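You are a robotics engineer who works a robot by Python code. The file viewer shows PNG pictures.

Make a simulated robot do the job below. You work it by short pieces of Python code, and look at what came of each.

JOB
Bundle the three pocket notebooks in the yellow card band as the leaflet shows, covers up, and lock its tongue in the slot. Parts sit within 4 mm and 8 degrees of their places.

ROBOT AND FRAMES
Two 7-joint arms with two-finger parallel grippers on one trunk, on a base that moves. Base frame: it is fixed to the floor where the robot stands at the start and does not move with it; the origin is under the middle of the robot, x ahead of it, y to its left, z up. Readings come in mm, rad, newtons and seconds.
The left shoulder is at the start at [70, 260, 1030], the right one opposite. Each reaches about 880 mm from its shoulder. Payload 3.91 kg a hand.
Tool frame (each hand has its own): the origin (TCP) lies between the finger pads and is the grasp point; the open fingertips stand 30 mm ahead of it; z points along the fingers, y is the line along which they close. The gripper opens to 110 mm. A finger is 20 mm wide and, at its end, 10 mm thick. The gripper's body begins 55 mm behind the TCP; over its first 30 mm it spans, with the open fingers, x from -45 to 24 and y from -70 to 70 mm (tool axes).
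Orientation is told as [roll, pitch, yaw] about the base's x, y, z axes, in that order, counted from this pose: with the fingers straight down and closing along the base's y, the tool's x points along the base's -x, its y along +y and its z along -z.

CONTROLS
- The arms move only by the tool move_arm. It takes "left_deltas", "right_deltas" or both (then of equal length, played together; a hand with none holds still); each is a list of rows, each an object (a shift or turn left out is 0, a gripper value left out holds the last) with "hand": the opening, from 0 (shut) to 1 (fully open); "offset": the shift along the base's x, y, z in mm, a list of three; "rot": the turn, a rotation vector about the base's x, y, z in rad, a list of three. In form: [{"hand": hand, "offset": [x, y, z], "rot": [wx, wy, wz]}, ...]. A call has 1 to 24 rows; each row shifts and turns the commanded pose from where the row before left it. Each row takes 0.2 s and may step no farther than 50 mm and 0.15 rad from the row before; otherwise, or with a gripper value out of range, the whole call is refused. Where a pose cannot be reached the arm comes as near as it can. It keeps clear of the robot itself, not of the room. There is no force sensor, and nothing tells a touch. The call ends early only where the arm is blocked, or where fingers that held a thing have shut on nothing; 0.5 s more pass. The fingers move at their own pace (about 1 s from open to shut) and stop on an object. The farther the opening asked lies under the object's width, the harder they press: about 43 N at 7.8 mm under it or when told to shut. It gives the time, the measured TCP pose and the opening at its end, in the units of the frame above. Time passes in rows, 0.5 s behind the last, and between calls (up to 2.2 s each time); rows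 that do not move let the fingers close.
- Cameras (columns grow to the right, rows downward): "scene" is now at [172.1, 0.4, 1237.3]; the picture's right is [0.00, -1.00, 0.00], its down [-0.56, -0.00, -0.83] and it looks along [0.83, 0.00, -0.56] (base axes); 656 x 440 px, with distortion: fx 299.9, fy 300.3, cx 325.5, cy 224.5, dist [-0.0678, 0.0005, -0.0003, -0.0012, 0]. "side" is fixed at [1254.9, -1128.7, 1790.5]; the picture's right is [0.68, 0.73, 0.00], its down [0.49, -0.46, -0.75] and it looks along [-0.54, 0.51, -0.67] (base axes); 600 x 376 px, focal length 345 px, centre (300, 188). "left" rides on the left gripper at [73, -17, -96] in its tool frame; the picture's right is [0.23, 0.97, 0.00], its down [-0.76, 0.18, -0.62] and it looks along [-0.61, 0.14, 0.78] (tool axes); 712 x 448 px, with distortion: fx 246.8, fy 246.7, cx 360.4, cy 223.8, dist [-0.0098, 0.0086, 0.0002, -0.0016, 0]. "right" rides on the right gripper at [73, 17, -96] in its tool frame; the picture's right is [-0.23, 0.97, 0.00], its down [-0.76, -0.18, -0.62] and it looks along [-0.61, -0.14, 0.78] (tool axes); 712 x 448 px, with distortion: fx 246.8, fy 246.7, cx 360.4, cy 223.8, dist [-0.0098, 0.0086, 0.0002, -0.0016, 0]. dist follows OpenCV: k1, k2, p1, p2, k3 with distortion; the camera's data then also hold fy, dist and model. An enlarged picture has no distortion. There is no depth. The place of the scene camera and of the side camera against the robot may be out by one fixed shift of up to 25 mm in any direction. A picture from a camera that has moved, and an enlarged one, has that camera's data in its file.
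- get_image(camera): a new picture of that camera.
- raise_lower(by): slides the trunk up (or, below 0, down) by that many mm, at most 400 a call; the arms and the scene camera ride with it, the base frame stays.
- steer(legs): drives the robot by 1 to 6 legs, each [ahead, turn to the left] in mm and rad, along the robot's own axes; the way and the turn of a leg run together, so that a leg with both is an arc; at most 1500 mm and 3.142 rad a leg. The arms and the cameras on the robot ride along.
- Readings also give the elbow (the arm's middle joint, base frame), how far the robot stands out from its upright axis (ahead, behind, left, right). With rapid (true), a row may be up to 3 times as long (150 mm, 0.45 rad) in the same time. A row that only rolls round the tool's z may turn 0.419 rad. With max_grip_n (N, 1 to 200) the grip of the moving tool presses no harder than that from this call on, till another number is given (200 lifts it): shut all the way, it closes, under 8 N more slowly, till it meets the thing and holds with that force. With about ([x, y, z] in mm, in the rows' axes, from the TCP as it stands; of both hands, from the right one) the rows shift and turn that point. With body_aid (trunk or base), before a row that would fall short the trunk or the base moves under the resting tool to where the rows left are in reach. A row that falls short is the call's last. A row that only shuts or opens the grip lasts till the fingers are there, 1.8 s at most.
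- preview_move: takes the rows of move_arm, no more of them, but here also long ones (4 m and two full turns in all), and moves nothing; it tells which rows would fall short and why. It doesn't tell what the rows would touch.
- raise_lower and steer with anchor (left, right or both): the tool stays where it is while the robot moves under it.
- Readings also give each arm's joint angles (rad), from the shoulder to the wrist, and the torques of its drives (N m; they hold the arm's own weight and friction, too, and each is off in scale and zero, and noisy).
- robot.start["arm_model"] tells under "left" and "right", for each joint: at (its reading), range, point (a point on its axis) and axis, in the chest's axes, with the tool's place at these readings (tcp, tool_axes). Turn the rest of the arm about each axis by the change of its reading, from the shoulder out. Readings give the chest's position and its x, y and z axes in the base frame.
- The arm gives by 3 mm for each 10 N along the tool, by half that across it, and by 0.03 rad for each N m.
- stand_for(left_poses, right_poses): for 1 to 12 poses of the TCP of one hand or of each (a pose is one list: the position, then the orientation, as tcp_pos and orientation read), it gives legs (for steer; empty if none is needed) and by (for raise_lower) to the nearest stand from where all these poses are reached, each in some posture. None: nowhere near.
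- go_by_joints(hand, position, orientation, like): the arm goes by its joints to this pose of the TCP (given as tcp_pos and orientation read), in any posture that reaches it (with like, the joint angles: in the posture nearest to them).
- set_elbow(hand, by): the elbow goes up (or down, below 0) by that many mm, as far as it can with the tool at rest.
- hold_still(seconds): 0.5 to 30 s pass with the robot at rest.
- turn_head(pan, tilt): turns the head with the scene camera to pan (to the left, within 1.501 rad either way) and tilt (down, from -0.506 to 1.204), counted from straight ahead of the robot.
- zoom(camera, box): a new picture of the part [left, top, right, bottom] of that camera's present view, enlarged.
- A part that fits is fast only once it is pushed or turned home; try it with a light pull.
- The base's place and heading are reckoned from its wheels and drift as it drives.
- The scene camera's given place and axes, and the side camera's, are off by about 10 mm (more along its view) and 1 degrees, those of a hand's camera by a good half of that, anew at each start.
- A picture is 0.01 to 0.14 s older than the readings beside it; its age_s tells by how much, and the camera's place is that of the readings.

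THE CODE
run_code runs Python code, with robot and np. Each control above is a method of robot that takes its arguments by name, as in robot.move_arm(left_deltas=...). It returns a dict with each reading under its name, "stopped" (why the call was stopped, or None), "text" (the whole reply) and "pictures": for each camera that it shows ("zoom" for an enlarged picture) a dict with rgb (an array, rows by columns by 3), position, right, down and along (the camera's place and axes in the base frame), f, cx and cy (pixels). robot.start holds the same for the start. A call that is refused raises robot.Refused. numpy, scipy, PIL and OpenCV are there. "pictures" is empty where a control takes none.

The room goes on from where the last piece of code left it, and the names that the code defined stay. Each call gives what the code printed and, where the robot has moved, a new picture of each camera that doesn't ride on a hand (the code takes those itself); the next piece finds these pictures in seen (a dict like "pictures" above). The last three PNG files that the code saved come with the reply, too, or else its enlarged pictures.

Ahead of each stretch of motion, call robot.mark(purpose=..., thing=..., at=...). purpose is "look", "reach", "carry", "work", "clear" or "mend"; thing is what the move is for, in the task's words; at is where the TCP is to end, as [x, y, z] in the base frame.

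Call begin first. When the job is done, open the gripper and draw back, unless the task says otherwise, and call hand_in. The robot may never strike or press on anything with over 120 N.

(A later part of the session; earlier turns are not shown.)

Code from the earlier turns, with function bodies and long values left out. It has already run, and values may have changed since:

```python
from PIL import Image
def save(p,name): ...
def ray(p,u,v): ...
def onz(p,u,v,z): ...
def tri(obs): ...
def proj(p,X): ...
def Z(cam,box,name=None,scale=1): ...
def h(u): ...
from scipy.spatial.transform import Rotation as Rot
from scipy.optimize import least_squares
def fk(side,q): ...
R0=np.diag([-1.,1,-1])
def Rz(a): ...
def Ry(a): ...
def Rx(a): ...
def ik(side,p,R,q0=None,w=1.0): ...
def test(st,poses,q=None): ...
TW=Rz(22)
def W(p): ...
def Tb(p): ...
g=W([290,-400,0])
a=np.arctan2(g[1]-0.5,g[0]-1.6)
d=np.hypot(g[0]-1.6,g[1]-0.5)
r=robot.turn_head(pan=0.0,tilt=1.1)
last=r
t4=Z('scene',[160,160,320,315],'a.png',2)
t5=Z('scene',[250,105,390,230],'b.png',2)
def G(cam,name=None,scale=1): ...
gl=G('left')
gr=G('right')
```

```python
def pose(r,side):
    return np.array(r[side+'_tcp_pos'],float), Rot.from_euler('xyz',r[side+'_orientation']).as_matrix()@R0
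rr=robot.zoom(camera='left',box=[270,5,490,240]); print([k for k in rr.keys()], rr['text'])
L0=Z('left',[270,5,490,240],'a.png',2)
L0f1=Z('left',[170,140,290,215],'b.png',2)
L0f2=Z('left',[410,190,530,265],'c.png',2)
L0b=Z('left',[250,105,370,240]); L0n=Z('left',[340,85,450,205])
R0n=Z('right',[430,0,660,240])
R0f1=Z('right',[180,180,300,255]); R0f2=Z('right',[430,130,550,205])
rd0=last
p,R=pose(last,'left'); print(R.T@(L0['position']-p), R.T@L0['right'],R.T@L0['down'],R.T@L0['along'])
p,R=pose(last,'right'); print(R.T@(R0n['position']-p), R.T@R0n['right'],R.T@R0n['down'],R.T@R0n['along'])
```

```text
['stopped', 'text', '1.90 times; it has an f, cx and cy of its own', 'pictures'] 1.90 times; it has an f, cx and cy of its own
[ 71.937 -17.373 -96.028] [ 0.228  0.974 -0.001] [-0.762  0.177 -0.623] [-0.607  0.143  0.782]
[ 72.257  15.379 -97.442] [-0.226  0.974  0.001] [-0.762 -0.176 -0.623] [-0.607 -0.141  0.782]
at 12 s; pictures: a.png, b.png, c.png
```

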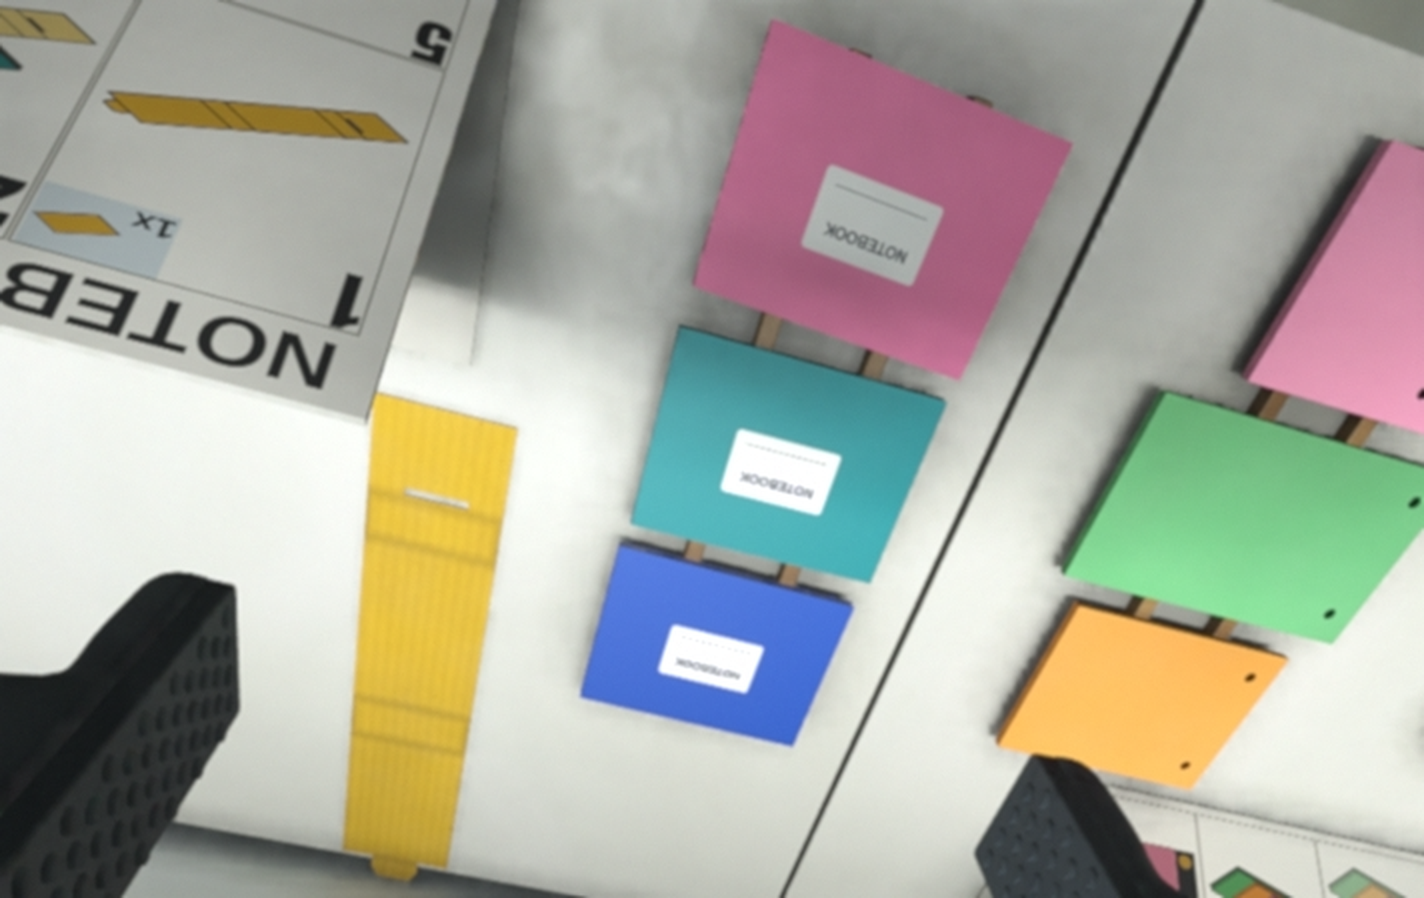

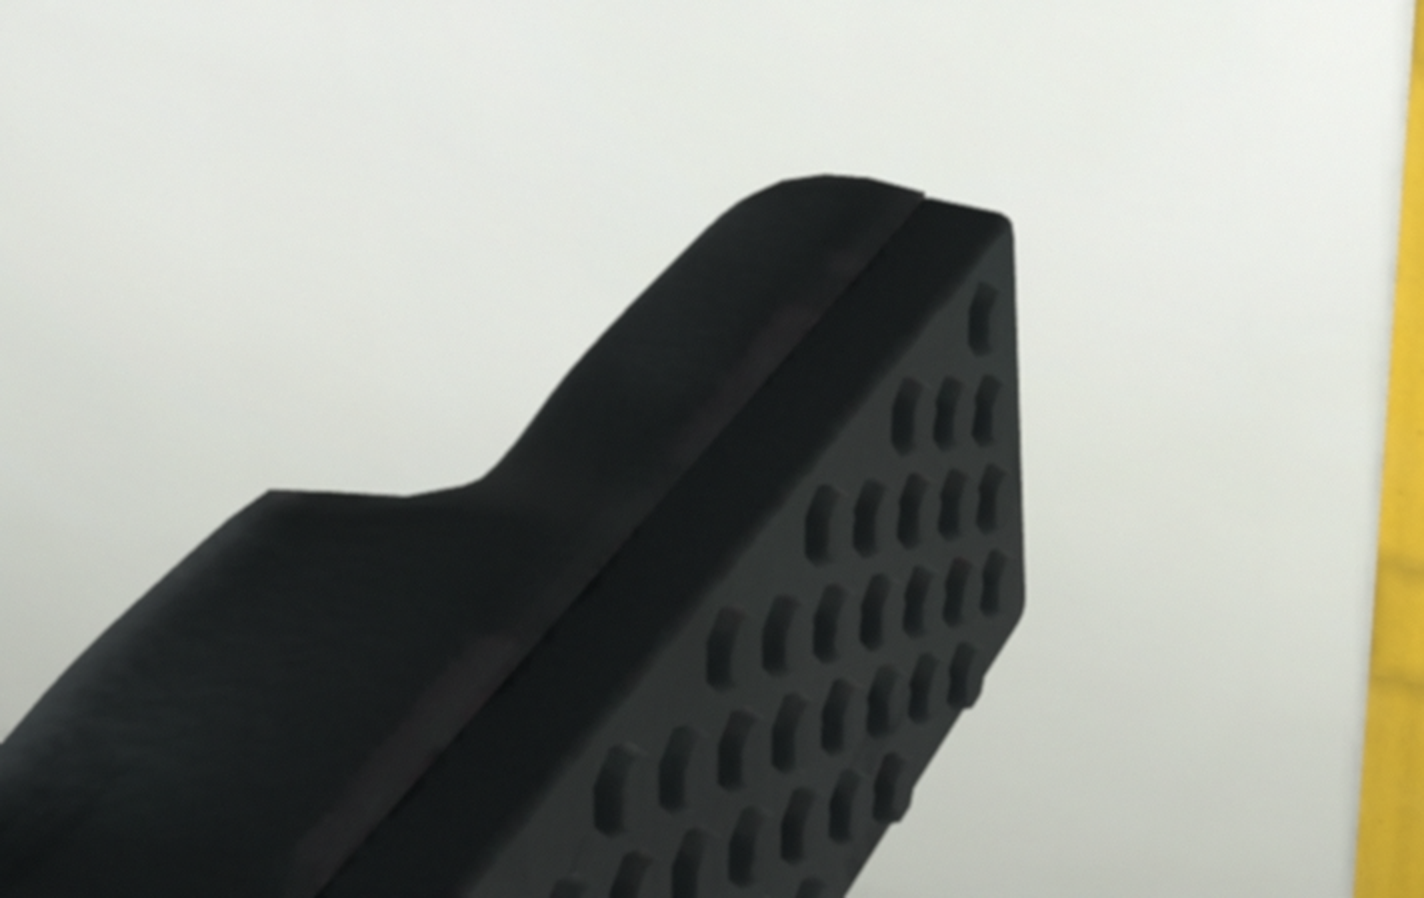

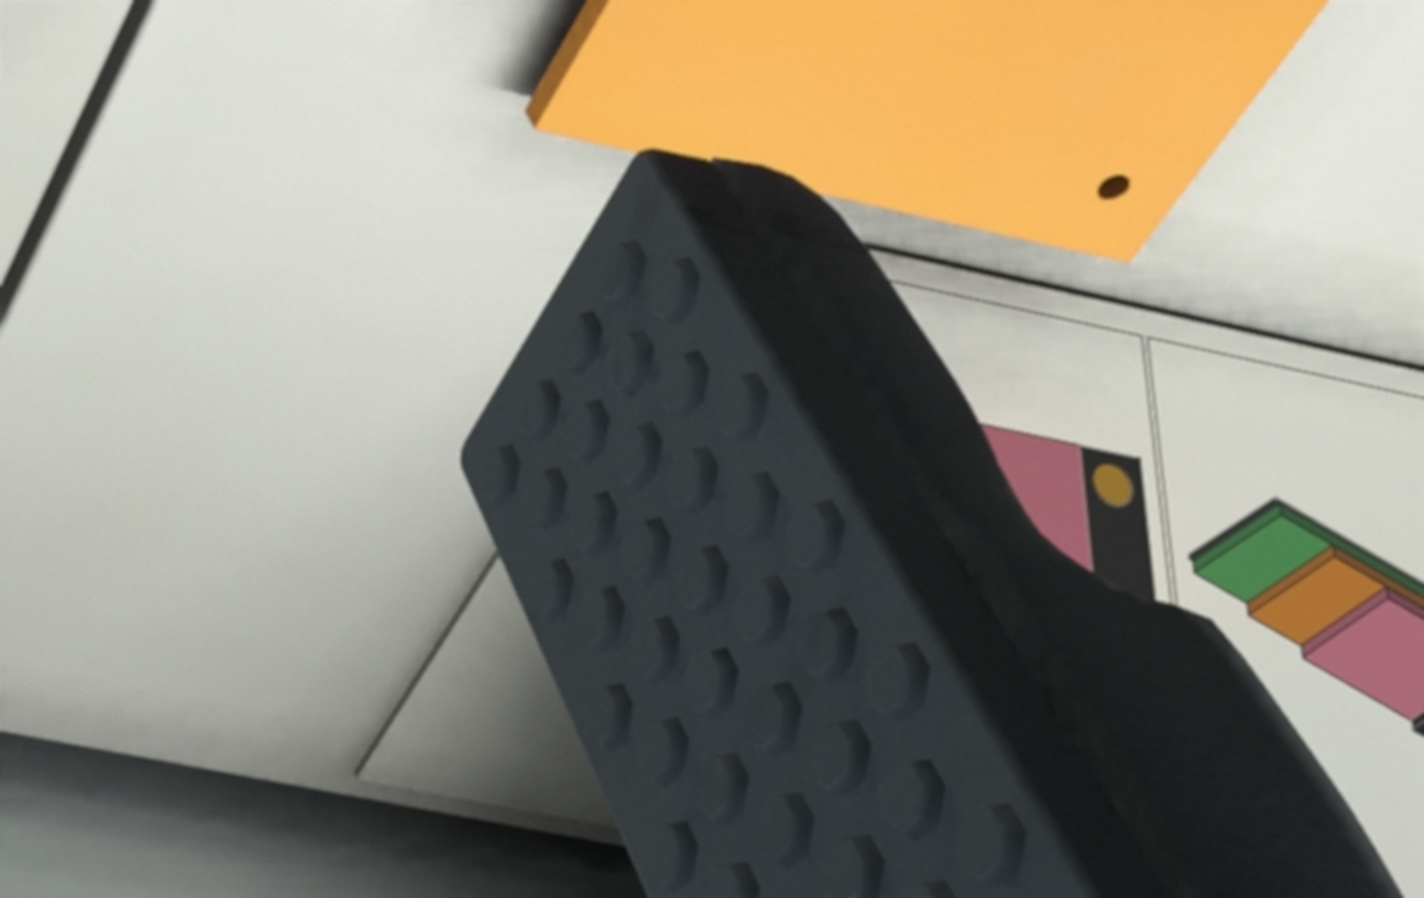

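```python
def show(p,name,scale=2,gamma=1.0):
    a=np.asarray(p['rgb']).astype(float)
    a=(255*(a/255)**gamma).astype(np.uint8)
    im=Image.fromarray(a); im=im.resize((int(im.width*scale),int(im.height*scale)),Image.LANCZOS); im.save(name)
show(R0n,'a.png');show(R0f1,'b.png');show(R0f2,'c.png')
```

```text
at 12 s; pictures: a.png, b.png, c.png
```

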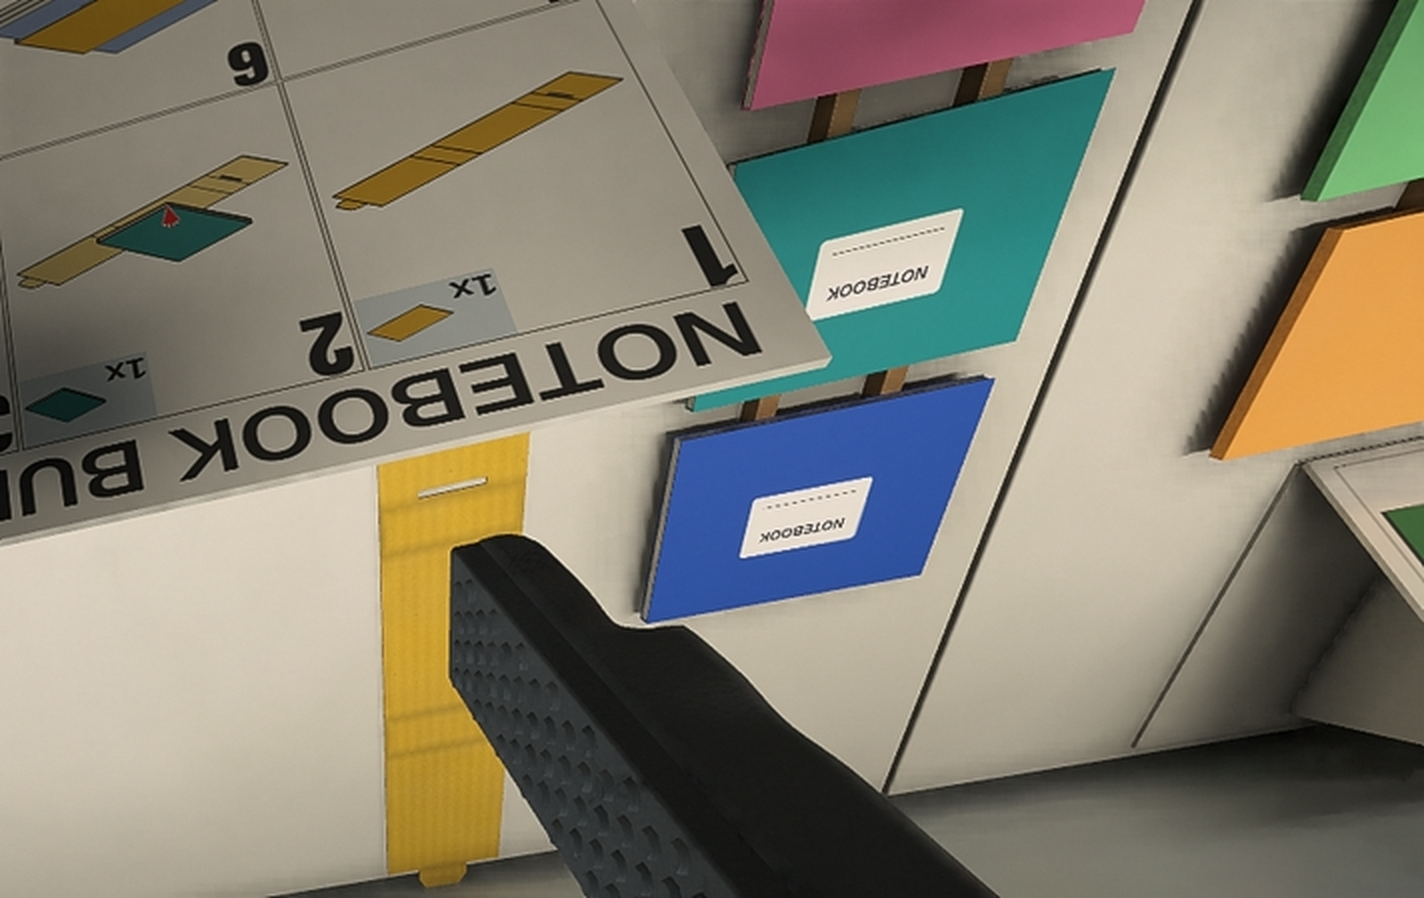

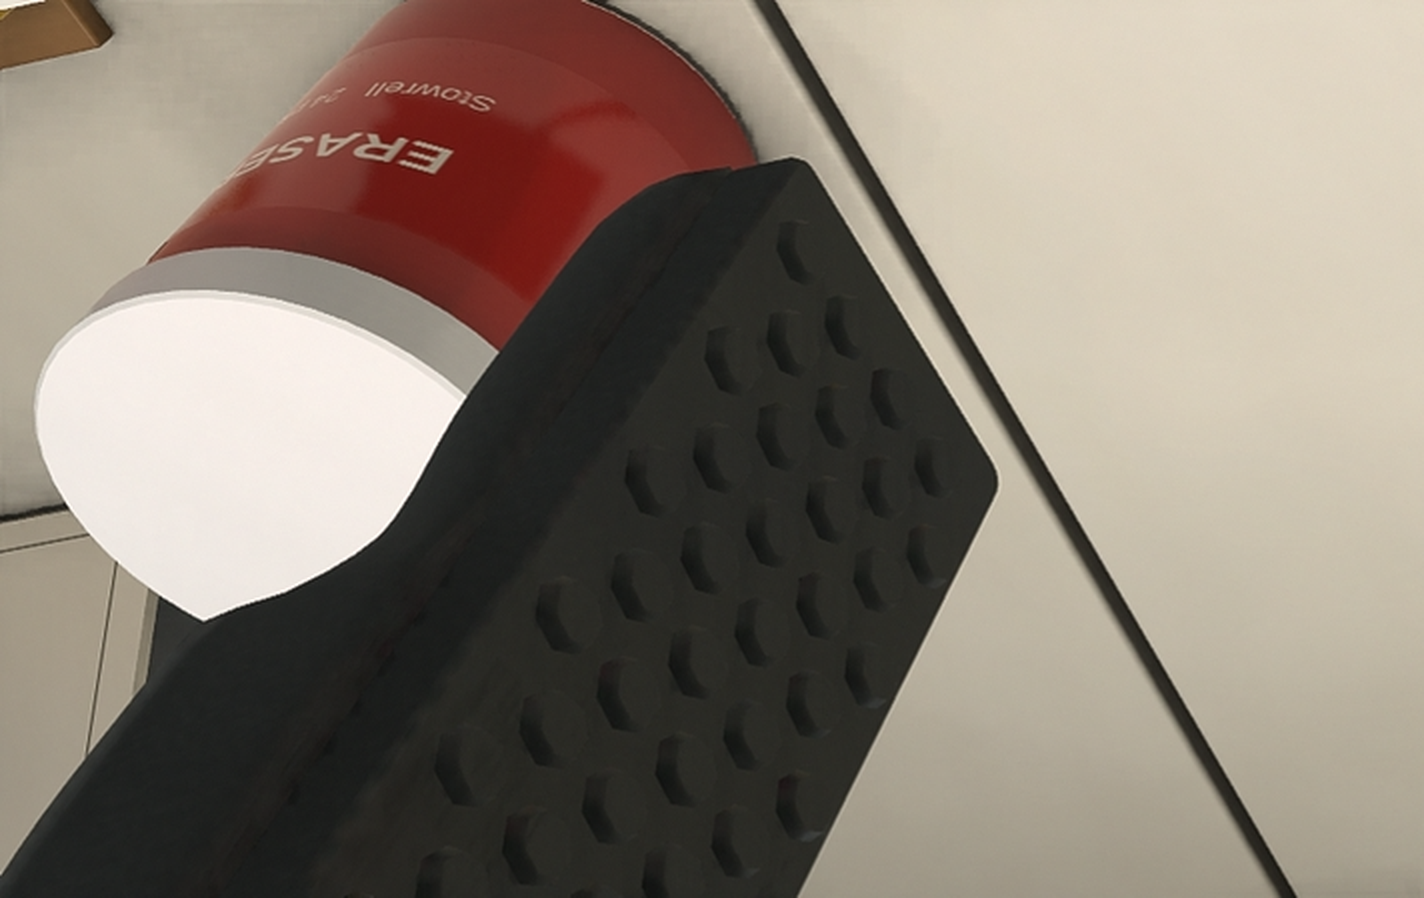

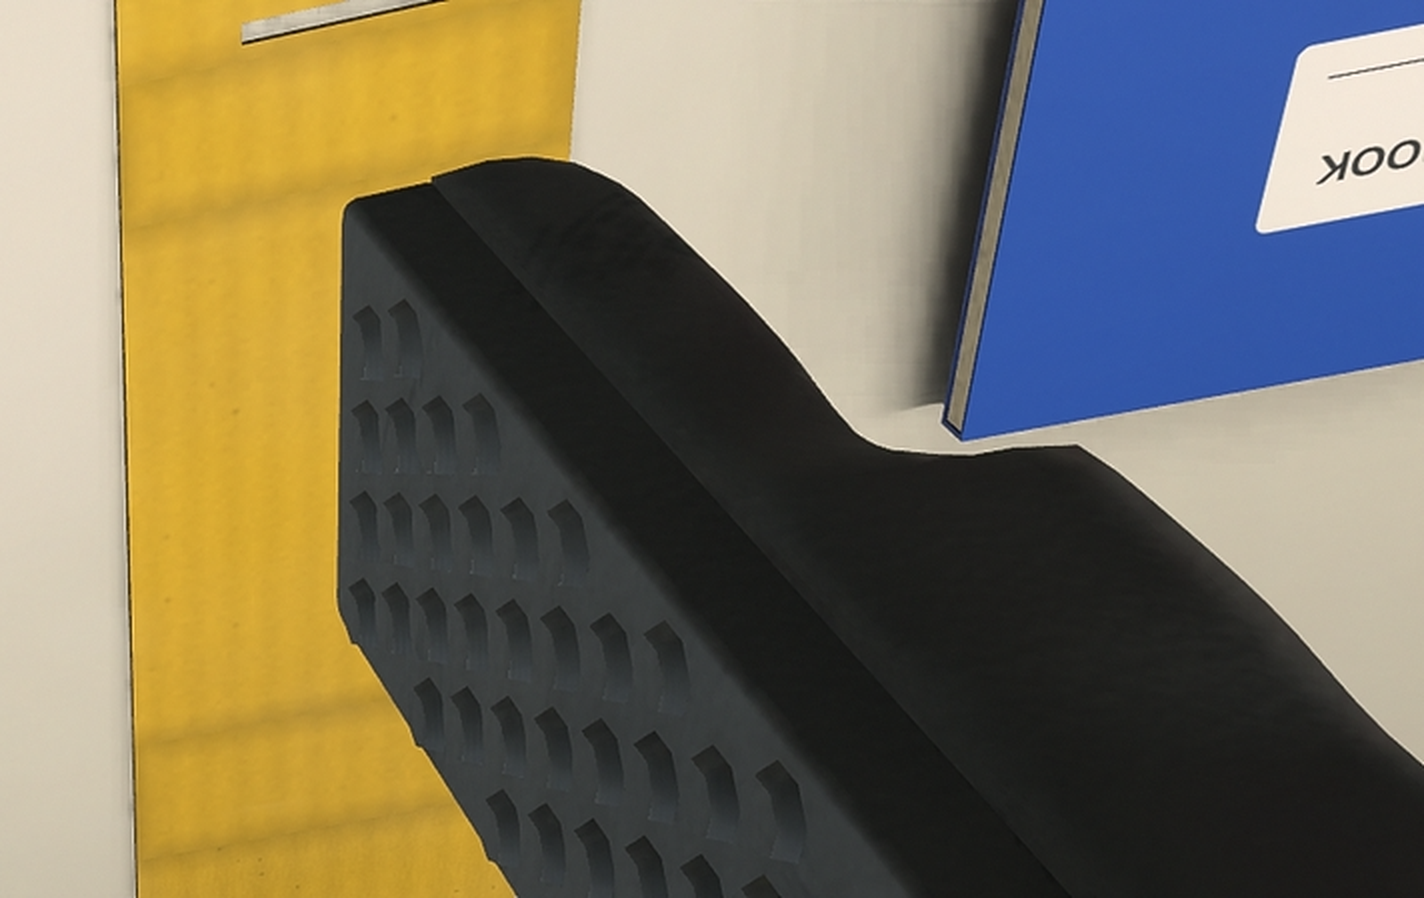

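```python
def orth(M):
    U,_,V=np.linalg.svd(M); return U@V
def camR(p): return orth(np.stack([p['right'],p['down'],p['along']],1))
MN={'left':(np.array([72.3,-16.8,-96.7]),orth(np.array([[0.227,0.974,0],[-0.762,0.178,-0.623],[-0.607,0.141,0.782]]).T)),
    'right':(np.array([72.3,16.8,-96.7]),orth(np.array([[-0.227,0.974,0],[-0.762,-0.178,-0.623],[-0.607,-0.141,0.782]]).T))}
def tool_of(p,side):
    t,Rm=MN[side]; R=camR(p)@Rm.T
    return np.array(p['position'])-R@t,R
for side,p in(('left',L0),('right',R0n)):
    t,R=tool_of(p,side); print(t,Rot.from_matrix(R@R0.T).as_euler('xyz'), last[side+'_tcp_pos'])
    t2,R2,_=fk(side,last[side+'_joint angles']); C=np.array(last['chest axes']).T; print(C@t2+last['chest position'])
FOBS={'left':[(L0f1,(1012,214),(10,-55,30)),(L0f1,(1027,612),(-10,-55,30)),(L0f2,(644,145),(10,55,30)),(L0f2,(457,458),(-10,55,30))],
      'right':[(R0f1,(802,152),(10,-55,30)),(R0f1,(1003,480),(-10,-55,30)),(R0f2,(343,201),(10,55,30)),(R0f2,(336,608),(-10,55,30))]}
for side in FOBS:
    for p,uv,X in FOBS[side]:
        t,R=tool_of(p,side); o,d=ray(p,h(uv[0]),h(uv[1])); o=R.T@(o-t); d=R.T@d
        print(side,X,o+d*(30-o[2])/d[2])
OBS=[]  # (camera, picture, name, u, v)
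def add(cam,p,dct,sc=2):
    for k,(u,v) in dct.items(): OBS.append((cam,p,k,(u+.5)/sc-.5,(v+.5)/sc-.5))
add('left',L0,{'pNR':(772,20),'pNL':(1073,145),'pFL':(960,379),'pFR':(695,287),'tNR':(680,327),'tNL':(945,402),'tFL':(870,581),'tFR':(632,523),'bNR':(620,544),'bNL':(852,607),'bFL':(793,746),'bFR':(581,695),'cNL':(517,428),'cFL':(447,866),'cFR':(343,849)})
add('right',R0n,{'pFR':(750,110),'pFL':(1133,32),'tNL':(1114,70),'tFL':(1017,340),'tFR':(693,411),'bNR':(680,438),'bNL':(994,378),'bFL':(921,573),'bFR':(647,623),'cFL':(499,857),'cFR':(388,875)})
add('scene',t4,{'pNR':(742,829),'pNL':(333,804),'pFL':(406,532),'pFR':(785,552),'tNR':(795,507),'tNL':(416,504),'tFL':(466,272),'tFR':(818,273),'bNR':(829,245),'bNL':(482,238),'bFL':(528,38),'bFR':(855,43)})
add('scene',t5,{'cNL':(502,837),'cFL':(541,101),'cFR':(737,101)})
for k in sorted({o[2] for o in OBS}):
    X,e=tri([(o[1],o[3],o[4]) for o in OBS if o[2]==k]); print(k,Tb(X).round(1),e)
```

```text
[ 714.051   -4.737 1231.938] [0.001 0.001 0.378] [713.6, -4.5, 1232.6]
[ 713.866   -4.781 1232.792]
[ 806.606 -261.176 1198.078] [ 0.001 -0.001  0.375] [806.0, -259.9, 1197.3]
[ 806.673 -259.911 1198.114]
left (10, -55, 30) [  5.683 -59.639  30.   ]
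left (-10, -55, 30) [-15.817 -59.564  30.   ]
left (10, 55, 30) [ 5.428 64.345 30.   ]
left (-10, 55, 30) [-16.285  64.257  30.   ]
right (10, -55, 30) [ 12.535 -66.088  30.   ]
right (-10, -55, 30) [ -8.868 -65.884  30.   ]
right (10, 55, 30) [12.976 56.299 30.   ]
right (-10, 55, 30) [-7.955 56.293 30.   ]
bFL [ 895.3 -116.3  800.9] [6.4, 6.2, 6.7]
bFR [ 892.6 -261.1  797.3] [6.5, 5.6, 8.5]
bNL [ 793.2 -112.8  799.3] [6.6, 5.9, 6.1]
bNR [ 789.  -257.4  794.9] [6.8, 6.5, 8.0]
cFL [1075.4 -331.6  778.6] [5.5, 5.4, 9.0]
cFR [1079.7 -410.8  773.5] [5.3, 6.2, 9.4]
cNL [ 758.4 -326.2  748.6] [5.9, 5.9]
pFL [ 662.4 -103.5  796.3] [7.3, 5.5, 7.1]
pFR [ 653.5 -249.2  792.2] [7.8, 6.0, 8.7]
pNL [564.2 -84.2 767.3] [6.5, 6.5]
pNR [ 553.3 -238.9  764.3] [6.8, 6.8]
tFL [ 775.9 -109.   800.1] [6.5, 5.3, 6.5]
tFR [ 775.8 -253.5  795. ] [6.9, 5.8, 8.1]
tNL [ 674.2 -105.9  796.4] [6.9, 5.6, 6.5]
tNR [ 683.1 -248.1  764.4] [6.3, 6.3]
at 12 s; pictures: none, as the robot has not moved
```

```python
CMD={}
for s in('left','right'):
    t2,R2,_=fk(s,last[s+'_joint angles']); C=orth(np.array(last['chest axes']).T)
    p,R=pose(last,s)
    CMD[s]=[Tb((p+C@t2+last['chest position'])/2),TW.T@R]
def ORI(yaw=0,pitch=0,roll=0): return Rx(roll)@Ry(pitch)@Rz(yaw)@R0   # table frame
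def rows_for(side,wps,step=45,ang=0.14):
    p,R=CMD[side]; rows=[]
    for w in wps:
        p1=np.array(w['p'],float) if 'p' in w else p; R1=w.get('R',R)
        rv=Rot.from_matrix(R1@R.T).as_rotvec(); dp=p1-p
        n=w.get('n') or max(1,int(np.ceil(max(np.linalg.norm(dp)/w.get('step',step),np.linalg.norm(rv)/ang))))
        for i in range(n):
            row={'offset':(TW@dp/n).tolist(),'rot':(TW@rv/n).tolist()}
            if 'g' in w: row['hand']=float(w['g'])/110
            rows.append(row)
        p,R=p1,R1
    return rows,[p,R]
def rep(r,sides=('left',)):
    for s in sides:
        p,R=pose(r,s); e=Rot.from_matrix(TW.T@R@CMD[s][1].T).as_rotvec()
        print(s,'cmd',CMD[s][0].round(1),'read',Tb(p).round(1),'roterr',e.round(3),'w',r[s+'_gripper_width'],'q',r[s+'_joint angles'],'tq',r[s+'_joint torques'],'elb',Tb(r[s+'_elbow']).round())
    print('stopped:',r['stopped'],'chest',Tb(r['chest position']).round(1),'t',r['time_s'])
def go(left=None,right=None,preview=False,**kw):
    global last
    a={};new={}
    for s,w in(('left',left),('right',right)):
        if w: a[s+'_deltas'],new[s]=rows_for(s,w)
    n=max(len(v) for v in a.values())
    for v in a.values(): v+= [{'offset':[0,0,0]}]*(n-len(v))
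    if preview:
        print(n,'rows:',robot.preview_move(**a)['text']); return
    r=robot.move_arm(**a,**kw); last=r
    for s in new: CMD[s]=new[s]
    rep(r,tuple(new))
    if r['stopped']: print(r['text'])
    return r
def mark(purpose,thing,p): robot.mark(purpose=purpose,thing=thing,at=W(p).round(1).tolist())
print(CMD['left'][0])
wp=[dict(p=[720,-190,1040],R=ORI(62),n=8),dict(p=[725,-180,930],R=ORI(90),n=4)]
go(left=wp,preview=True)
mark('reach','teal pocket notebook',[725,-180,930])
r=go(left=wp)
g=G('left','a.png',2); L1=g
```

```text
[ 660.024 -271.671 1232.701]
12 rows: every row is in reach
left cmd [ 725. -180.  930.] read [ 723.  -178.9  930.2] roterr [ 0.002 -0.003  0.002] w 110.2 q [1.761, 0.531, -2.082, 2.142, -1.134, -0.08, -1.578] tq [17.62, -0.36, 5.93, 1.42, 0.04, -0.23, 0.03] elb [ 700.   32. 1300.]
stopped: None chest [ 293.3 -395.6 1247.8] t 14.6
at 15 s; pictures: scene, side, a.png
```

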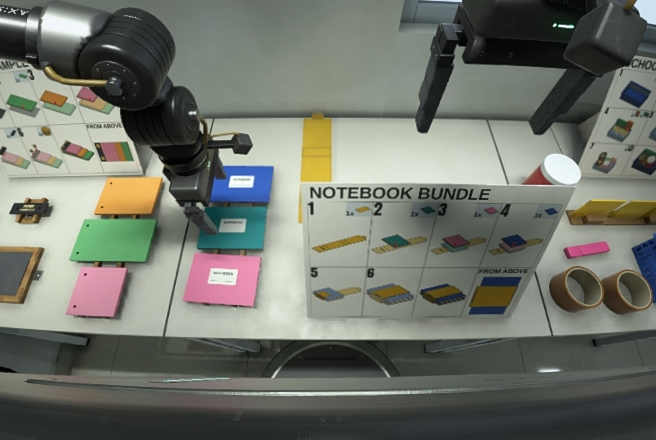

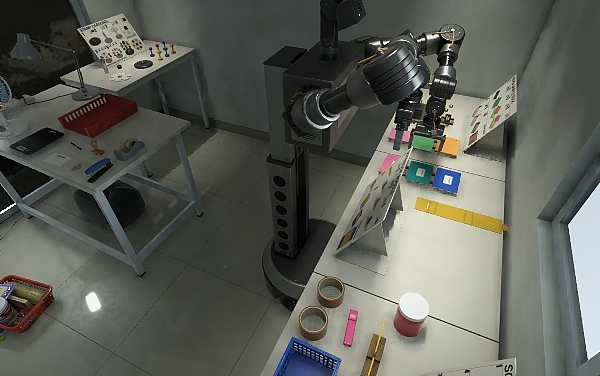

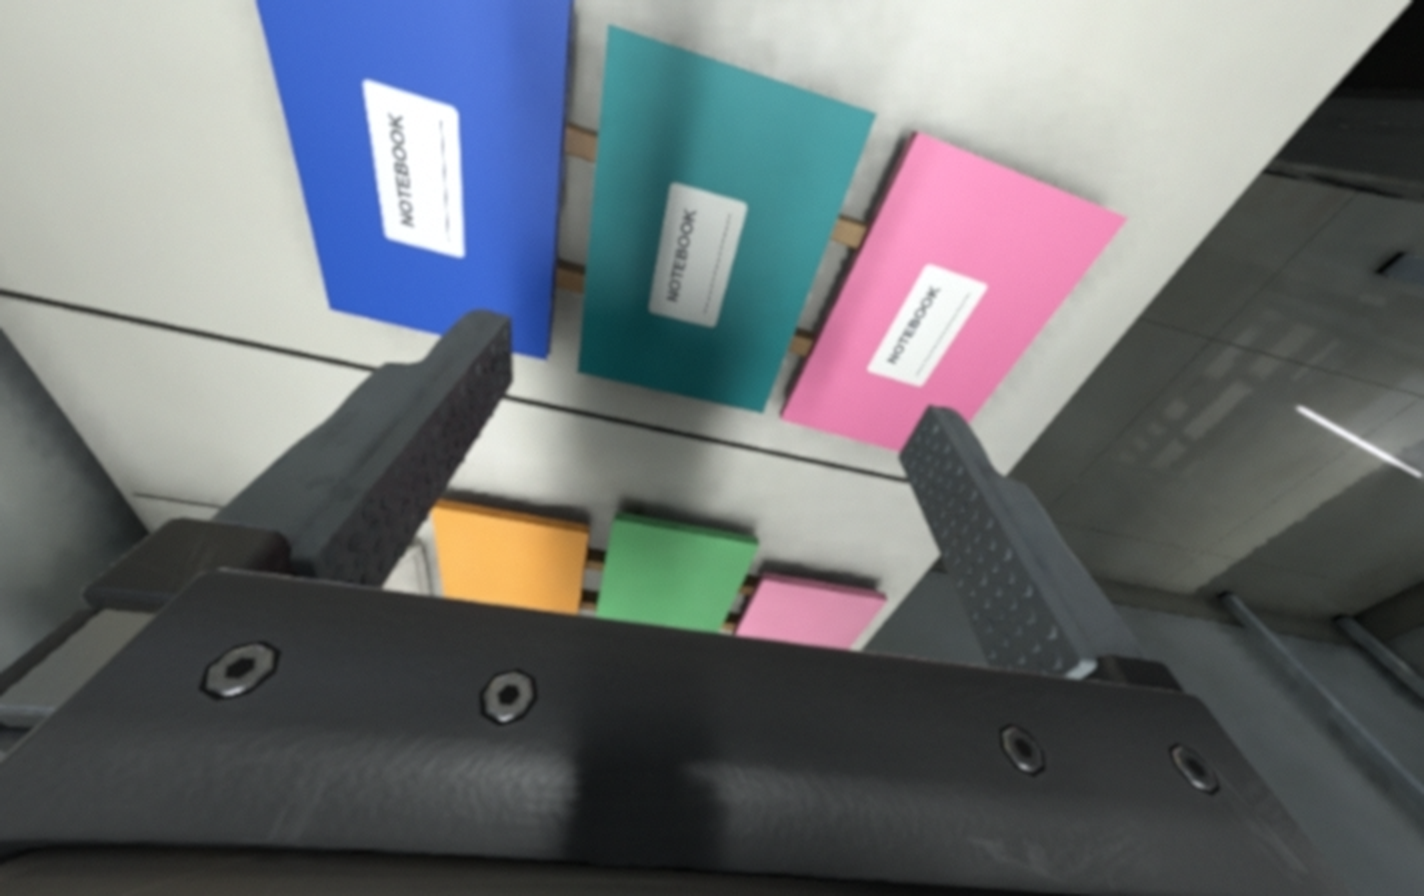

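```python
def refine_corner(p,c,n1,n2,L=40,skip=4,w=4):
    # subpixel corner from the two edges running from c toward n1 and n2 (colour edge)
    from scipy.ndimage import map_coordinates
    im=np.asarray(p['rgb']).astype(float); lines=[]
    c=np.array(c,float)
    for n in(n1,n2):
        d=np.array(n,float)-c; ln=np.linalg.norm(d); d/=ln; m=np.array([-d[1],d[0]]); pts=[]
        ss=np.arange(-w,w+.01,.25)
        for t in np.arange(skip,min(L,ln-skip)):
            q=c+d*t+ss[:,None]*m
            pr=np.stack([map_coordinates(im[...,k],[q[:,1],q[:,0]],order=1,mode='nearest') for k in range(3)],1)
            dv=pr[-2:].mean(0)-pr[:2].mean(0); f=np.clip((pr-pr[:2].mean(0))@dv/(dv@dv+1e-6),0,1)
            pts.append(c+d*t+m*(w-f.mean()*2*w))
        pts=np.array(pts); mu=pts.mean(0); dd=np.linalg.svd(pts-mu)[2][0]; nn=np.array([-dd[1],dd[0]]); lines.append((nn,nn@mu))
    return np.linalg.solve([l[0] for l in lines],[l[1] for l in lines])
add('left',L1,{'tFR':(610,24),'tNR':(876,114),'tNL':(762,412),'tFL':(579,371),'pFR':(919,133),'pNR':(1128,218),'pFL':(783,419),'bNL':(546,359),'bFL':(330,308)})
q=[(610,24),(876,114),(762,412),(579,371)]
for i in range(4): print(q[i],(refine_corner(L1,h(np.array(q[i])),h(np.array(q[i-1])),h(np.array(q[(i+1)%4])))+.5)*2-.5)
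def vkey(p): return tuple(np.round(p['position'],1))
def model_pt(k,P):
    if k[0] in 'ptb':
        c=P['nb_'+k[0]]; su={'N':-1,'F':1}[k[1]]; sv={'R':-1,'L':1}[k[2]]
        return np.array([c[0],c[1],P['nz'][0]])+Rz(c[2])@np.array([su*P['nd'][0]/2,sv*P['nd'][1]/2,0])
    if k[0]=='c':
        c=P['band']; u={'N':0,'F':P['bd'][0]}[k[1]]; sv={'R':-1,'L':1}[k[2]]
        return np.array([c[0],c[1],P['bz'][0]])+Rz(c[2])@np.array([u,sv*P['bd'][1]/2,0])
    return P['pt_'+k]
def corrected(cam,p,P,view=True):
    q=dict(p); R=camR(p); t=np.array(p['position'],float)
    k='v_%s_%s'%(cam,vkey(p))
    if view and k in P:
        t=t+P[k][:3]; R=Rot.from_rotvec(P[k][3:]/1000).as_matrix()@R
    m=P['m_'+cam]; t=t+R@m[:3]; R=R@Rot.from_rotvec(m[3:]/1000).as_matrix()
    q['position']=TW.T@t; R=TW.T@R; q['right'],q['down'],q['along']=R[:,0],R[:,1],R[:,2]
    return q
def BA(fsig=0.15,tipsig=5,dimsig=3,verbose=True):
    pri={'nb_p':([600,-175,0],[30,30,10]),'nb_t':([724,-180,0],[30,30,10]),'nb_b':([843,-185,0],[30,30,10]),'nz':([795],[30]),'nd':([105,148],[dimsig,dimsig]),
     'band':([745,-370,0],[30,30,10]),'bd':([333,80],[20,5]),'bz':([775],[30]),'tip':([30,55.3,9.8],[tipsig,.4,.4]),
     'm_left':([0]*6,[5,5,10,10,10,10]),'m_right':([0]*6,[5,5,10,10,10,10]),'m_scene':([0]*6,[15,15,20,18,18,18]),'m_side':([0]*6,[25,25,25,25,25,25])}
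    for cam,p,k,u,v in OBS:
        if cam!='side': pri['v_%s_%s'%(cam,vkey(p))]=([0]*6,[.7,.7,.7,1.5,1.5,1.5])
        if k[0] not in 'ptbc': pri['pt_'+k]=(FREE[k],[50,50,50])
    ks=list(pri); idx=np.cumsum([0]+[len(pri[k][0]) for k in ks]); x0=np.concatenate([pri[k][0] for k in ks]).astype(float); sg=np.concatenate([pri[k][1] for k in ks])
    pre=[camR(p).T@ray(p,u,v)[1] for cam,p,k,u,v in OBS]
    fpre={s:[camR(p).T@ray(p,h(uv[0]),h(uv[1]))[1] for p,uv,X in FOBS[s]] for s in FOBS}
    def unp(x): return {k:x[idx[i]:idx[i+1]] for i,k in enumerate(ks)}
    def f(x):
        P=unp(x); res=[]; cc={}
        for (cam,p,k,u,v),d in zip(OBS,pre):
            if id(p) not in cc:
                q=corrected(cam,p,P); cc[id(p)]=(q['position'],np.stack([q['right'],q['down'],q['along']]))
            t,Rt=cc[id(p)]; c=Rt@(model_pt(k,P)-t); res+=list((c[:2]/c[2]-d[:2]/d[2])*p['f']/0.5)
        for s in FOBS:
            t,R=MN[s]; m=P['m_'+s]; t=t+R@m[:3]; R=R@Rot.from_rotvec(m[3:]/1000).as_matrix()
            for (p,uv,X),d in zip(FOBS[s],fpre[s]):
                X=np.array([np.sign(X[0])*P['tip'][2],np.sign(X[1])*(abs(X[1])+P['tip'][1]-55),P['tip'][0]])
                c=R.T@(X-t); res+=list((c[:2]/c[2]-d[:2]/d[2])*c[2]/fsig)
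        return np.r_[res,(x-x0)/sg]
    s=least_squares(f,x0,loss='soft_l1',f_scale=2); P=unp(s.x); S=unp(np.sqrt(np.diag(np.linalg.inv(s.jac.T@s.jac))))
    if verbose:
        for k in ks: print(k[:28],P[k].round(2),'+-',S[k].round(2))
        e=s.fun[:2*len(OBS)].reshape(-1,2)*.5; print('rms px',np.sqrt((e**2).mean()),[(o[0],o[2],x.round(1)) for o,x in zip(OBS,e) if np.abs(x).max()>1.2])
    return P
FREE={}
PP=BA()
```

```text
(610, 24) [608.364  23.741]
(876, 114) [876.206 112.837]
(762, 412) [761.327 412.695]
(579, 371) [577.291 371.987]
nb_p [ 613.48 -167.64   -4.09] +- [0.71 0.87 0.13]
nb_t [ 733.11 -174.39   -1.21] +- [0.72 0.9  0.13]
nb_b [ 852.71 -181.35   -2.31] +- [0.92 0.98 0.15]
nz [785.51] +- [4.05]
nd [104.29 147.62] +- [0.33 0.47]
band [ 751.34 -361.29   -1.24] +- [1.17 0.89 0.13]
bd [334.92  79.75] +- [1.39 0.56]
bz [765.97] +- [4.48]
tip [24.59 55.57  9.69] +- [3.79 0.37 0.09]
m_left [-0.54 -3.13  7.46 -3.08 -2.42 -3.18] +- [0.39 2.38 3.06 2.63 2.44 1.23]
m_right [ 5.31  1.7   9.57 -3.81 -4.64  4.7 ] +- [0.4  2.38 3.06 2.63 2.44 1.3 ]
m_scene [-15.98  -4.85  12.31  -8.88   4.75   8.21] +- [2.26 2.8  3.72 3.19 3.45 2.64]
m_side [ 0. -0.  0.  0. -0. -0.] +- [25. 25. 25. 25. 25. 25.]
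v_left_(np.float64(653.2), n [-0.21 -0.42  0.74 -0.38 -0.36 -0.45] +- [0.65 0.67 0.71 1.36 1.44 1.24]
v_right_(np.float64(733.1),  [ 0.21  0.75 -0.11  0.31 -0.03 -0.23] +- [0.66 0.77 0.66 1.42 1.46 1.34]
v_scene_(np.float64(541.4),  [ 0.    0.03 -0.01 -0.02  0.05 -0.06] +- [0.7 0.7 0.7 1.5 1.5 1.5]
v_left_(np.float64(782.3), n [-0.02 -0.33 -0.57 -0.5   0.24  0.5 ] +- [0.65 0.66 0.73 1.47 1.42 1.24]
rms px 0.4153006483593303 [('right', 'bNR', array([0.8, 1.5]))]
at 15 s; pictures: none, as the robot has not moved
```

```python
PP=BA(tipsig=0.05,verbose=False)
for k in('nb_t','nz','bz','m_left','m_right','tip'): print(k,PP[k])
def mount(s):
    t,R=MN[s]; m=PP['m_'+s]; return t+R@m[:3], R@Rot.from_rotvec(m[3:]/1000).as_matrix()
def toolcam(s,p):
    t,R=mount(s); q=dict(p); q['position']=t; q['right'],q['down'],q['along']=R[:,0],R[:,1],R[:,2]; return q
for uv in[(221,568),(1199,697)]: print('body',onz(toolcam('left',L1),h(uv[0]),h(uv[1]),-55))
def est(r,s,p=None):
    t2,R2,_=fk(s,r[s+'_joint angles']); C=orth(np.array(r['chest axes']).T)
    print(' fk',Tb(C@t2+r['chest position']).round(1),Rot.from_matrix(TW.T@C@R2@CMD[s][1].T).as_rotvec().round(4))
    if p is not None:
        t,R=tool_of(p,s); print(' cam',Tb(t).round(1),Rot.from_matrix(TW.T@R@CMD[s][1].T).as_rotvec().round(4))
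est(last,'left',L1)
tgt=[734,-175,PP['nz'][0]+30+12]
mark('reach','teal pocket notebook',tgt)
r=go(left=[dict(p=tgt,R=ORI(88.7),n=4)])
L2=G('left','a.png',2); est(r,'left',L2)
```

```text
nb_t [ 733.103 -174.411   -1.214]
nz [780.165]
bz [760.65]
m_left [-0.529 -6.491 11.633 -3.066 -2.448 -3.166]
m_right [ 5.314 -1.653 13.737 -3.733 -4.682  4.691]
tip [29.999 55.596  9.696]
body [ 23.271 -53.378 -55.   ]
body [ 22.995  54.941 -55.   ]
 fk [ 723.6 -180.2  929.8] [ 0.001 -0.003  0.005]
 cam [ 724.8 -180.5  930.3] [ 0.002 -0.003  0.004]
left cmd [ 734.  -175.   822.2] read [ 732.2 -174.4  821. ] roterr [0.006 0.001 0.005] w 110.2 q [1.518, 0.503, -2.14, 1.915, -1.019, -0.234, -1.792] tq [17.52, 0.79, 5.37, 1.96, 0.03, -0.25, 0.09] elb [ 710.   21. 1215.]
stopped: None chest [ 293.5 -395.5 1247.8] t 16.0
 fk [ 733.5 -175.3  821.9] [0.002 0.001 0.005]
 cam [ 733.  -176.1  821.1] [0.003 0.001 0.005]
at 16 s; pictures: scene, side, a.png
```

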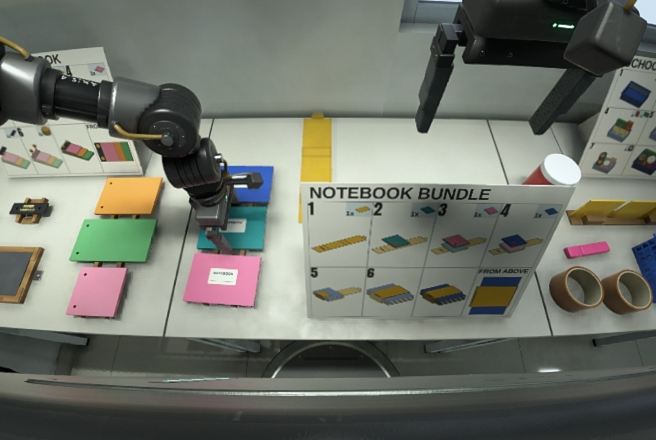

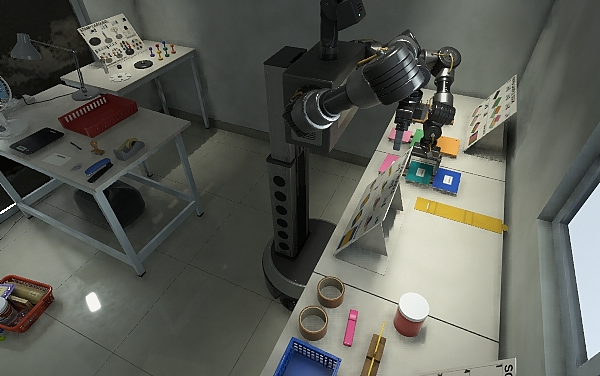

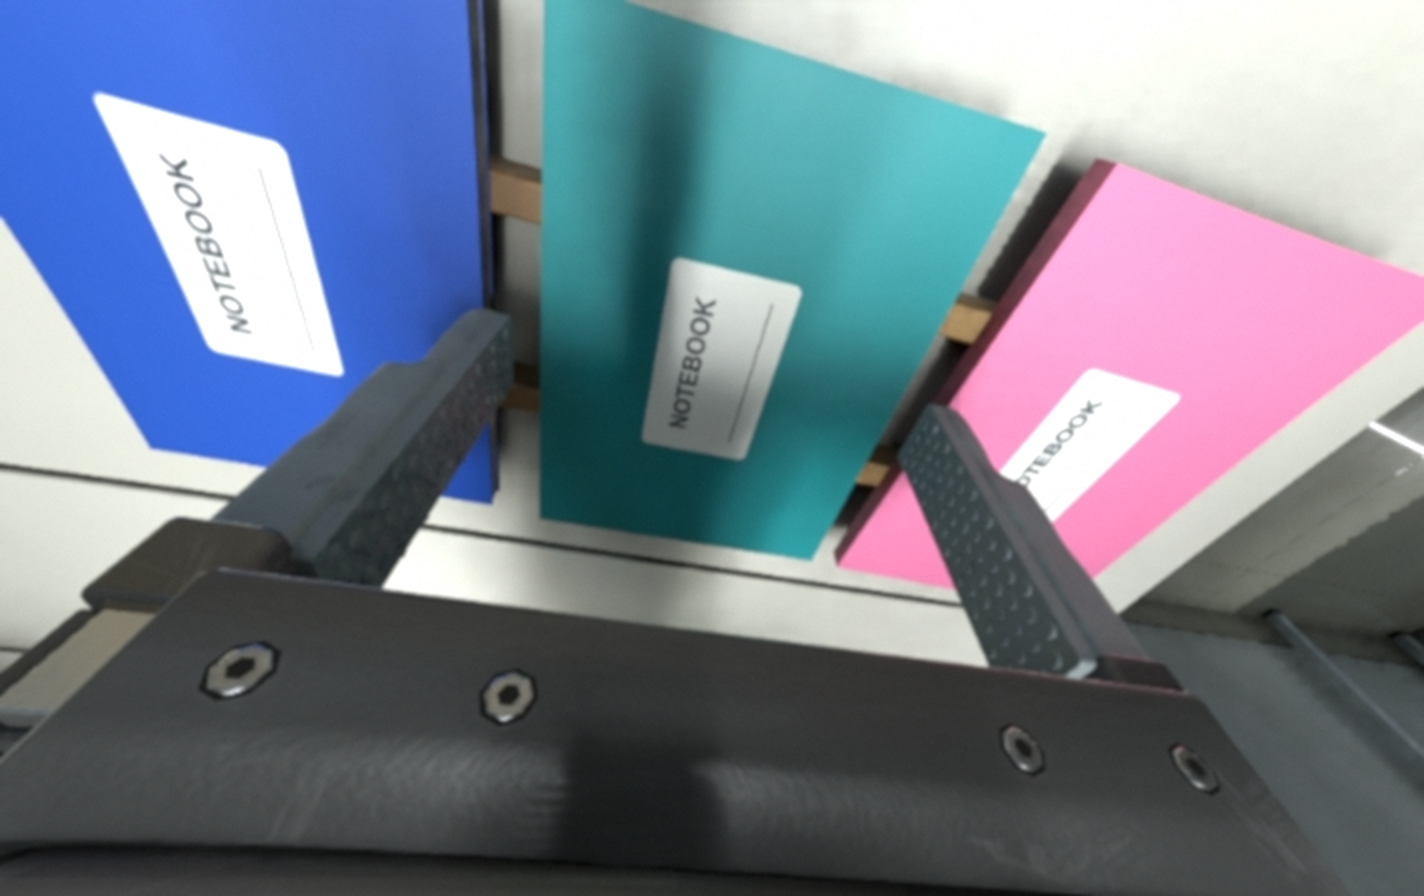

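```python
add('left',L2,{'tNR':(1046,133),'tNL':(811,561),'tFL':(540,517),'pFR':(1116,164),'pFL':(838,567),'bNL':(492,504),'bFL':(150,447)})
PP=BA(tipsig=0.05)
def intool(s,p,X):
    q=corrected(s,p,PP); Rc=np.stack([q['right'],q['down'],q['along']],1); t,R=mount(s)
    return R@(Rc.T@(np.array(X)-q['position']))+t
for k in['tNR','tNL','tFR','tFL','bNR','bNL','pFR','pFL']: print(k,intool('left',L2,model_pt(k,PP)).round(1))
z1=Z('left',[500,55,620,130],'a.png',2)
z2=Z('side',[385,135,485,198],'b.png',2)
```

```text
nb_p [ 613.   -168.24   -4.04] +- [0.57 0.72 0.12]
nb_t [ 732.48 -174.92   -1.21] +- [0.54 0.73 0.11]
nb_b [ 851.95 -181.85   -2.29] +- [0.68 0.79 0.14]
nz [780.33] +- [1.1]
nd [104.27 147.38] +- [0.26 0.38]
band [ 750.75 -361.59   -1.22] +- [1.07 0.79 0.13]
bd [334.41  79.64] +- [1.24 0.54]
bz [760.81] +- [2.24]
tip [30.   55.51  9.67] +- [0.05 0.35 0.09]
m_left [-0.72 -6.32 11.89 -1.57 -1.23 -2.55] +- [0.33 0.32 0.85 2.28 2.06 1.19]
m_right [ 5.32 -1.61 13.96 -3.14 -4.74  4.34] +- [0.38 0.34 0.85 2.55 2.32 1.27]
m_scene [-15.57  -2.1   17.52  -9.03   4.57   7.9 ] +- [2.23 2.2  1.64 3.12 3.38 2.58]
m_side [ 0. -0. -0.  0. -0. -0.] +- [25. 25. 25. 25. 25. 25.]
v_left_(np.float64(653.2), n [-0.08 -0.72  0.7  -1.12 -1.12 -0.32] +- [0.63 0.71 0.69 1.36 1.46 1.17]
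v_right_(np.float64(733.1),  [ 0.18  0.71 -0.16  0.17 -0.07  0.01] +- [0.65 0.73 0.66 1.41 1.46 1.32]
v_scene_(np.float64(541.4),  [ 0.    0.03 -0.02 -0.02  0.06 -0.06] +- [0.7 0.7 0.7 1.5 1.5 1.5]
v_left_(np.float64(782.3), n [-0.28 -0.72 -0.47 -0.62  0.37  0.7 ] +- [0.55 0.59 0.52 1.41 1.36 1.18]
v_left_(np.float64(787.3), n [ 0.16  0.66  0.   -0.44  0.65 -0.77] +- [0.52 0.59 0.57 1.39 1.36 1.2 ]
rms px 0.4036155834103551 [('right', 'bNR', array([0.8, 1.4]))]
tNR [73.  53.2 40.7]
tNL [-74.4  52.7  41. ]
tFR [ 73.3 -51.1  40.5]
tFL [-74.1 -51.5  40.9]
bNR [ 76.8 -65.   40.5]
bNL [-70.6 -68.2  40.8]
pFR [71.3 72.2 40.7]
pFL [-75.9  64.5  41. ]
at 16 s; pictures: a.png, b.png
```

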